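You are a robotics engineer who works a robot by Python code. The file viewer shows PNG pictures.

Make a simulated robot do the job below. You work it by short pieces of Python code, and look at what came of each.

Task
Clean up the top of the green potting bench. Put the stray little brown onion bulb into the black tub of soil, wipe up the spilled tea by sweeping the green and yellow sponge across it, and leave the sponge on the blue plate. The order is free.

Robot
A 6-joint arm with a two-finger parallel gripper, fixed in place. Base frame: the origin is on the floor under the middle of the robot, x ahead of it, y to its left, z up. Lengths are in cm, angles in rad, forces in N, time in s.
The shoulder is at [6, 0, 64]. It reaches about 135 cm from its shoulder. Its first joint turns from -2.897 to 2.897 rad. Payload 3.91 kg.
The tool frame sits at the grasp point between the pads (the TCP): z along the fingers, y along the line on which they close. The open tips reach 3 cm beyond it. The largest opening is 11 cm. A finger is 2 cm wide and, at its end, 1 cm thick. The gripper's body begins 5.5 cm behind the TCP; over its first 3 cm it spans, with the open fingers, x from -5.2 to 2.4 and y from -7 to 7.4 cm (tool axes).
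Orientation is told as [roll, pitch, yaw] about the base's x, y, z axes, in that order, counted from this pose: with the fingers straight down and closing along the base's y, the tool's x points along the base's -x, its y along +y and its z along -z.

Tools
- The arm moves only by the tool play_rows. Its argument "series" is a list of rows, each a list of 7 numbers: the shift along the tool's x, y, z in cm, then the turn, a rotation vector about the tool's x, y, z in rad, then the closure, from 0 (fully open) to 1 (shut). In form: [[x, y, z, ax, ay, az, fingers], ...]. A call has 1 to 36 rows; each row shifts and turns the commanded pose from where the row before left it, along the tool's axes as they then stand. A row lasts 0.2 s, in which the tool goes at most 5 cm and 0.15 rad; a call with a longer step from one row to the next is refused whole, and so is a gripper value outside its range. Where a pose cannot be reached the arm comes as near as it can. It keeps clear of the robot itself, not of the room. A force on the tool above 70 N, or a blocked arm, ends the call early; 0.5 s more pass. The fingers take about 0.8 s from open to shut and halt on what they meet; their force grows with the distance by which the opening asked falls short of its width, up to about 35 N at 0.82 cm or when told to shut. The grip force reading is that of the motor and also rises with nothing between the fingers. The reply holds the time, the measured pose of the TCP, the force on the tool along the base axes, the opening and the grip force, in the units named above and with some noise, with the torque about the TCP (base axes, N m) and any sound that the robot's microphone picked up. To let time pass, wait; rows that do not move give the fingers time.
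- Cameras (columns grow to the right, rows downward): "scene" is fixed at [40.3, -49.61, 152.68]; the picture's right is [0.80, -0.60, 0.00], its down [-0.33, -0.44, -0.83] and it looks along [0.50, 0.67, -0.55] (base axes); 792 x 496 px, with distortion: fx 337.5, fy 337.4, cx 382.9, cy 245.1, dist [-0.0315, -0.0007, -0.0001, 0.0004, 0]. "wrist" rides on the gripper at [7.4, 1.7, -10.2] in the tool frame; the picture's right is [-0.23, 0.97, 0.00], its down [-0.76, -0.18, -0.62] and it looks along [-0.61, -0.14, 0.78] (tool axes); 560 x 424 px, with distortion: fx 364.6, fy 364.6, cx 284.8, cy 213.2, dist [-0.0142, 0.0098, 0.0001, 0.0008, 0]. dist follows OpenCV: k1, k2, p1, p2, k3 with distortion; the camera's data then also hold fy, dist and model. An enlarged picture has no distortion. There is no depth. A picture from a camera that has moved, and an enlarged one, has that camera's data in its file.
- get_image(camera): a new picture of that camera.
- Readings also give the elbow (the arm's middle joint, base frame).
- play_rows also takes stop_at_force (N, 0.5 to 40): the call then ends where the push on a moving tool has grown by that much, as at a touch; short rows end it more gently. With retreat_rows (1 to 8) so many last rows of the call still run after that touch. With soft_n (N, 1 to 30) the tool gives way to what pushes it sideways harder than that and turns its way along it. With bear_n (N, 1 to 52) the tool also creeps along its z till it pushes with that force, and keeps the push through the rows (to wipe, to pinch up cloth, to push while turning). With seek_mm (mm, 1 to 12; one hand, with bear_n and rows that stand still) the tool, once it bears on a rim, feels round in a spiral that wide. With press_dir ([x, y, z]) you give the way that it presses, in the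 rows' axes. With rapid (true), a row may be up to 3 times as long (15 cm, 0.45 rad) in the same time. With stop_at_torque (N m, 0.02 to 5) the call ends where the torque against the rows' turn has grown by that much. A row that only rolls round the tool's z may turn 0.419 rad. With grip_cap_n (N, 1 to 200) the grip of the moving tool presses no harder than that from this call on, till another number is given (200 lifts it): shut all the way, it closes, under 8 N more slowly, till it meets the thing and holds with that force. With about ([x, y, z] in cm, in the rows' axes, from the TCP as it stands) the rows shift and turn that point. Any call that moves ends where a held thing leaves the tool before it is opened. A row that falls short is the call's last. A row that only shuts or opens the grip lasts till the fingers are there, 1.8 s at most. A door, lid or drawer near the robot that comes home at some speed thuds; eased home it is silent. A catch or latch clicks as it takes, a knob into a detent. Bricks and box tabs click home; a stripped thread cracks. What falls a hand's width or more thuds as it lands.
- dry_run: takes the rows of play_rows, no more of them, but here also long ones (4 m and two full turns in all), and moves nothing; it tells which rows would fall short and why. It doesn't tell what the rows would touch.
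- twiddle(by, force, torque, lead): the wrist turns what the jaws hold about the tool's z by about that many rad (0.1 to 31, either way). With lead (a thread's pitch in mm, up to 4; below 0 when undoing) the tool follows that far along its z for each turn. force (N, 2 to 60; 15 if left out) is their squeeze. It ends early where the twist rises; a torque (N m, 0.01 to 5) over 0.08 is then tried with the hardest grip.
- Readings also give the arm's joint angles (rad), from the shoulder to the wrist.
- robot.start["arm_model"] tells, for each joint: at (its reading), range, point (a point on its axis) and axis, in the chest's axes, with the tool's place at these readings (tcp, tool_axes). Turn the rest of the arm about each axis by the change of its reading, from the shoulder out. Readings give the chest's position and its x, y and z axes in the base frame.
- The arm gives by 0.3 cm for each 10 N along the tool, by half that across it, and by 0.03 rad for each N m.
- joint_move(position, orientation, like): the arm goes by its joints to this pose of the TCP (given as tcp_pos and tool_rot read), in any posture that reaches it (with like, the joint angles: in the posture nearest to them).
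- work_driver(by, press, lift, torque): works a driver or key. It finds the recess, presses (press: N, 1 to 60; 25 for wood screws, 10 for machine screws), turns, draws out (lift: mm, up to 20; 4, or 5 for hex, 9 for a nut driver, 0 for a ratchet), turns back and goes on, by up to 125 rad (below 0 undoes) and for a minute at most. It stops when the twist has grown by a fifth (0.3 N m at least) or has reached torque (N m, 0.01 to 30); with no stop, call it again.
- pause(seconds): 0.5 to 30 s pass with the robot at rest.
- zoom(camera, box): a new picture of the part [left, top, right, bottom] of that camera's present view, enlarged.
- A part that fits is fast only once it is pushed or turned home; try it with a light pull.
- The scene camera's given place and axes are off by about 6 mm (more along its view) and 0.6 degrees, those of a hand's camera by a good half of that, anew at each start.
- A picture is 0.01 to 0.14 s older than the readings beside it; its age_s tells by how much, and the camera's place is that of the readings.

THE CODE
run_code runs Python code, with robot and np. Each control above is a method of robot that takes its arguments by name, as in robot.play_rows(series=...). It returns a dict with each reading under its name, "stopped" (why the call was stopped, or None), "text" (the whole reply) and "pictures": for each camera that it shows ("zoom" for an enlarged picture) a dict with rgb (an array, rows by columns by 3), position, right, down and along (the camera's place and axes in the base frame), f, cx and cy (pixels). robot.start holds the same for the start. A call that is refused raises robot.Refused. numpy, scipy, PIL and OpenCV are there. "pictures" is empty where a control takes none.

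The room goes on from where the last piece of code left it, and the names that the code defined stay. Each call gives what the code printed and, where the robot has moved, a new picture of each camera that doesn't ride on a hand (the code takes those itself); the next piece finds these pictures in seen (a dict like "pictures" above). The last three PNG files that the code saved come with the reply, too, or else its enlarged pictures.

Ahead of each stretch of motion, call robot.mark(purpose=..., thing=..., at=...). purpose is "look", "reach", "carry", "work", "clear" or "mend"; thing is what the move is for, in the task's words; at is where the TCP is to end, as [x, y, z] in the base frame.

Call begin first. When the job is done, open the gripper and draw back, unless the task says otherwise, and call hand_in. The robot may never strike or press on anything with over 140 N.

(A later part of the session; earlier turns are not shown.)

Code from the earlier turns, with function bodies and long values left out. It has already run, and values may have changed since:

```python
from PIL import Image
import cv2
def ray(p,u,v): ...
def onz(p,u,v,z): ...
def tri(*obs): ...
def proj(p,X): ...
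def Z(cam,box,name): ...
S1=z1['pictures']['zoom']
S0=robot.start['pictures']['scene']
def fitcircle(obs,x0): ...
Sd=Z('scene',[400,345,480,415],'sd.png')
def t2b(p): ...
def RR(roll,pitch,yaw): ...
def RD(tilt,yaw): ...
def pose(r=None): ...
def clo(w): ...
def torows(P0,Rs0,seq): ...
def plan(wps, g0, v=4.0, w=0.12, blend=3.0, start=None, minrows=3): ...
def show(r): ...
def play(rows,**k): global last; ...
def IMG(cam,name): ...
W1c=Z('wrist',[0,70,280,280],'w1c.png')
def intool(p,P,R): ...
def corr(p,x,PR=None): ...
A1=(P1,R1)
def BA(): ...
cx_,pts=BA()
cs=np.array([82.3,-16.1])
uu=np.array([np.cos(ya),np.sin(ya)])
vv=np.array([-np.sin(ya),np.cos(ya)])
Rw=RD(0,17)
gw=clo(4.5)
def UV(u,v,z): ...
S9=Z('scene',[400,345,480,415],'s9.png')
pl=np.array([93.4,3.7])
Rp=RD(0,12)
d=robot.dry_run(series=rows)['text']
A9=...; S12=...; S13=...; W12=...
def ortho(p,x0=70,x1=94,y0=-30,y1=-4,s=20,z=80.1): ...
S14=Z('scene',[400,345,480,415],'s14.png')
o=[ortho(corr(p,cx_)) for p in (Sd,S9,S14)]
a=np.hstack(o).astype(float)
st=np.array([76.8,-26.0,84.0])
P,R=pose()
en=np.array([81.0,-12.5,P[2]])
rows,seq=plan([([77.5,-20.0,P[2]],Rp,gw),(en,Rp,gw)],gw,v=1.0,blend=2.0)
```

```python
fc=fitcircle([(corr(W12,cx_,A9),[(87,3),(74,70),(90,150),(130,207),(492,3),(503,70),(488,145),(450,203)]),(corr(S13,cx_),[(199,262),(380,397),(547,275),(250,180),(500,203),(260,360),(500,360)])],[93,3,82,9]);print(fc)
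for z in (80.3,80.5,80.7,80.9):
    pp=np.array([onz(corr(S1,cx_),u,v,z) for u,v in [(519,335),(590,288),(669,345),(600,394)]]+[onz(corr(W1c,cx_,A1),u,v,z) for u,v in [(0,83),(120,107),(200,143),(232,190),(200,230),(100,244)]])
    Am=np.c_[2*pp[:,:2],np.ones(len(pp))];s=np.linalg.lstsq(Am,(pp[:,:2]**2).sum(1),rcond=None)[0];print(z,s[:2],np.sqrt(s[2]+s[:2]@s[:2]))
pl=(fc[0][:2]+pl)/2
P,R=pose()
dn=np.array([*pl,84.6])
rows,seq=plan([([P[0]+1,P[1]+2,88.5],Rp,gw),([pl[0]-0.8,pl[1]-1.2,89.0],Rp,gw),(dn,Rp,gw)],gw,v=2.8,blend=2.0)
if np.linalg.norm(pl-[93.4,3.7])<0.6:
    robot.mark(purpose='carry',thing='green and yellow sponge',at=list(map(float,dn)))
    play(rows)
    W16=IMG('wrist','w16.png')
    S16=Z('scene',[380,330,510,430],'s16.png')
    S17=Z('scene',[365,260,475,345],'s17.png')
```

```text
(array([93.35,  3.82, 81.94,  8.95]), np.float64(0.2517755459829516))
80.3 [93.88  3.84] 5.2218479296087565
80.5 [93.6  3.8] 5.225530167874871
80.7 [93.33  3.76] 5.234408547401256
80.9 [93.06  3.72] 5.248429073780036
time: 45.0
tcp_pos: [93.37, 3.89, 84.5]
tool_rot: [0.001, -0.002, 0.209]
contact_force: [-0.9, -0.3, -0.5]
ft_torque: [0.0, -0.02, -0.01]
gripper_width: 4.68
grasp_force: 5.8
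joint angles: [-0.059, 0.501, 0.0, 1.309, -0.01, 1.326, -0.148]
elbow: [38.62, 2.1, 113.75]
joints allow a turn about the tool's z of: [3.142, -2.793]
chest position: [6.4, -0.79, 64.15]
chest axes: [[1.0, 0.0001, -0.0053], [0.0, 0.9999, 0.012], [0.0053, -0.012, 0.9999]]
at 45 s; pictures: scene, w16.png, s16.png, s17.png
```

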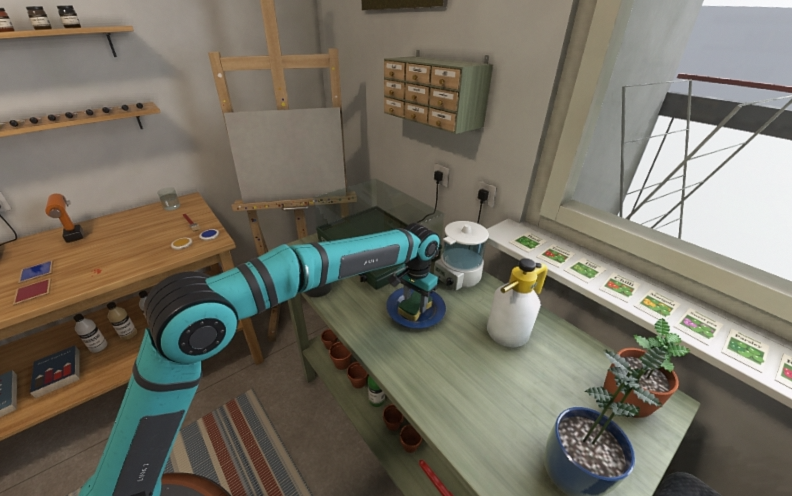

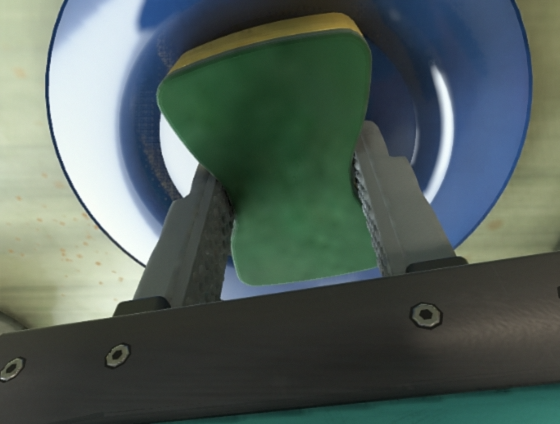

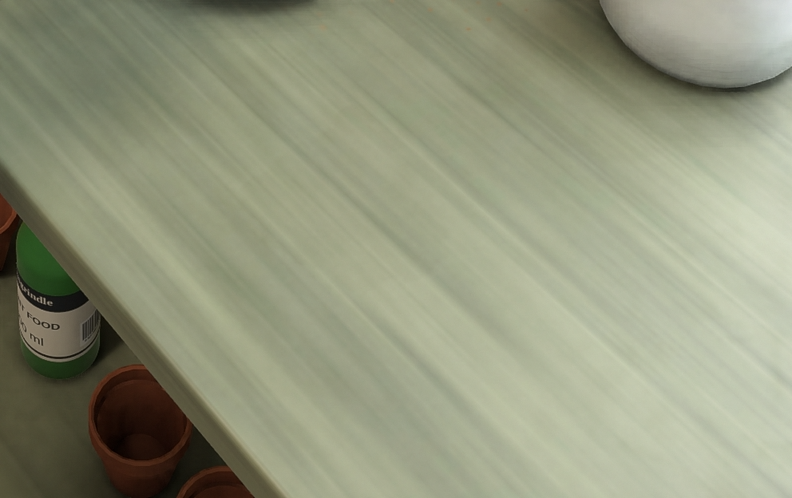

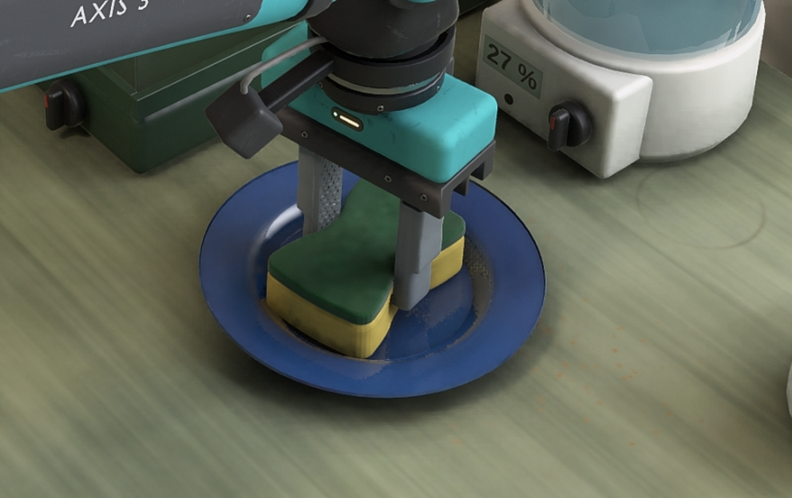

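```python
P,R=pose()
end=np.array([P[0]-8,P[1]-1,102.0])
rows,seq=plan([(P+[0,0,7],R,clo(8)),(end,R,0)],clo(8),v=3.5,blend=2.5)
robot.mark(purpose='clear',thing='green and yellow sponge',at=list(map(float,end)))
play([[0,0,0,0,0,0,clo(8)]]+rows)
W18=IMG('wrist','w18.png')
S18=Z('scene',[280,230,560,440],'s18.png')
Sf=robot.get_image(camera='scene')['pictures']['scene']
Image.fromarray(np.clip(np.abs(Sf['rgb'].astype(int)-S0['rgb'])*3,0,255).astype(np.uint8)).save('diff.png')
```

```text
time: 47.5
tcp_pos: [85.31, 2.79, 102.05]
tool_rot: [0.001, 0.001, 0.209]
contact_force: [0.7, -0.1, 0.0]
ft_torque: [0.0, -0.04, 0.01]
gripper_width: 10.81
grasp_force: 0.1
joint angles: [-0.056, 0.339, 0.0, 1.236, -0.012, 1.564, -0.154]
elbow: [30.32, 1.25, 118.43]
joints allow a turn about the tool's z of: [3.142, -2.793]
chest position: [6.35, -0.79, 64.16]
chest axes: [[1.0, 0.0001, -0.0046], [0.0, 0.9999, 0.0121], [0.0046, -0.0121, 0.9999]]
at 48 s; pictures: scene, w18.png, s18.png, diff.png
```

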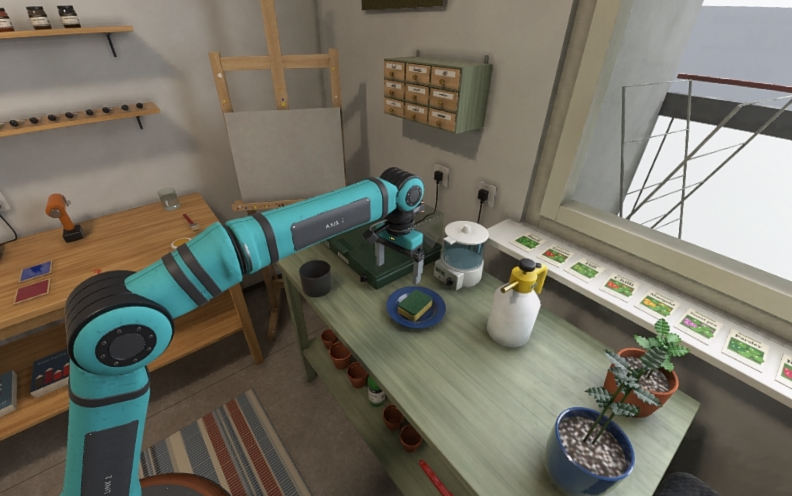

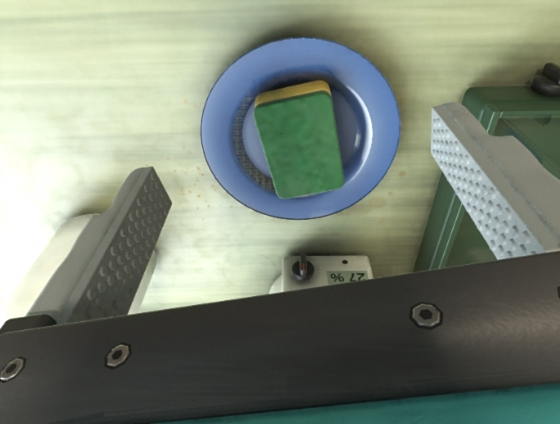

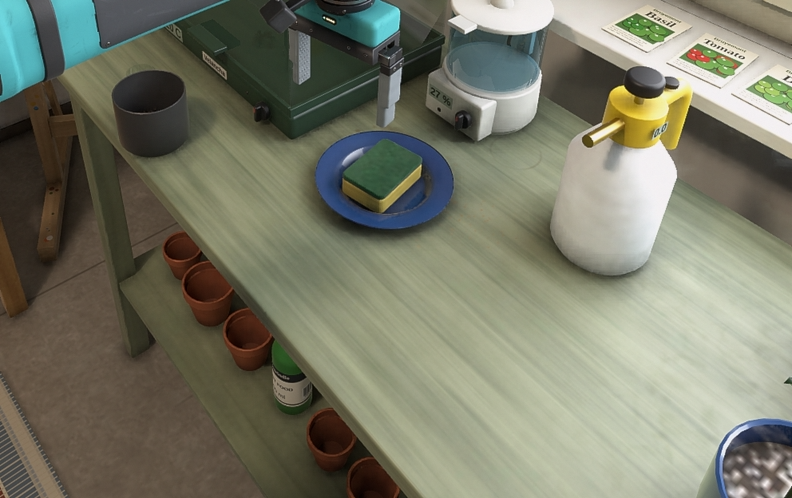

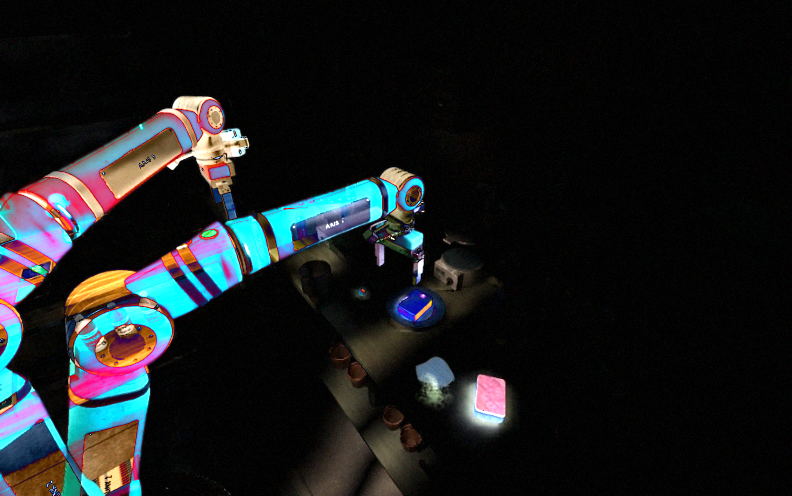

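Request:
hand_in()

```text
Handed in.
```

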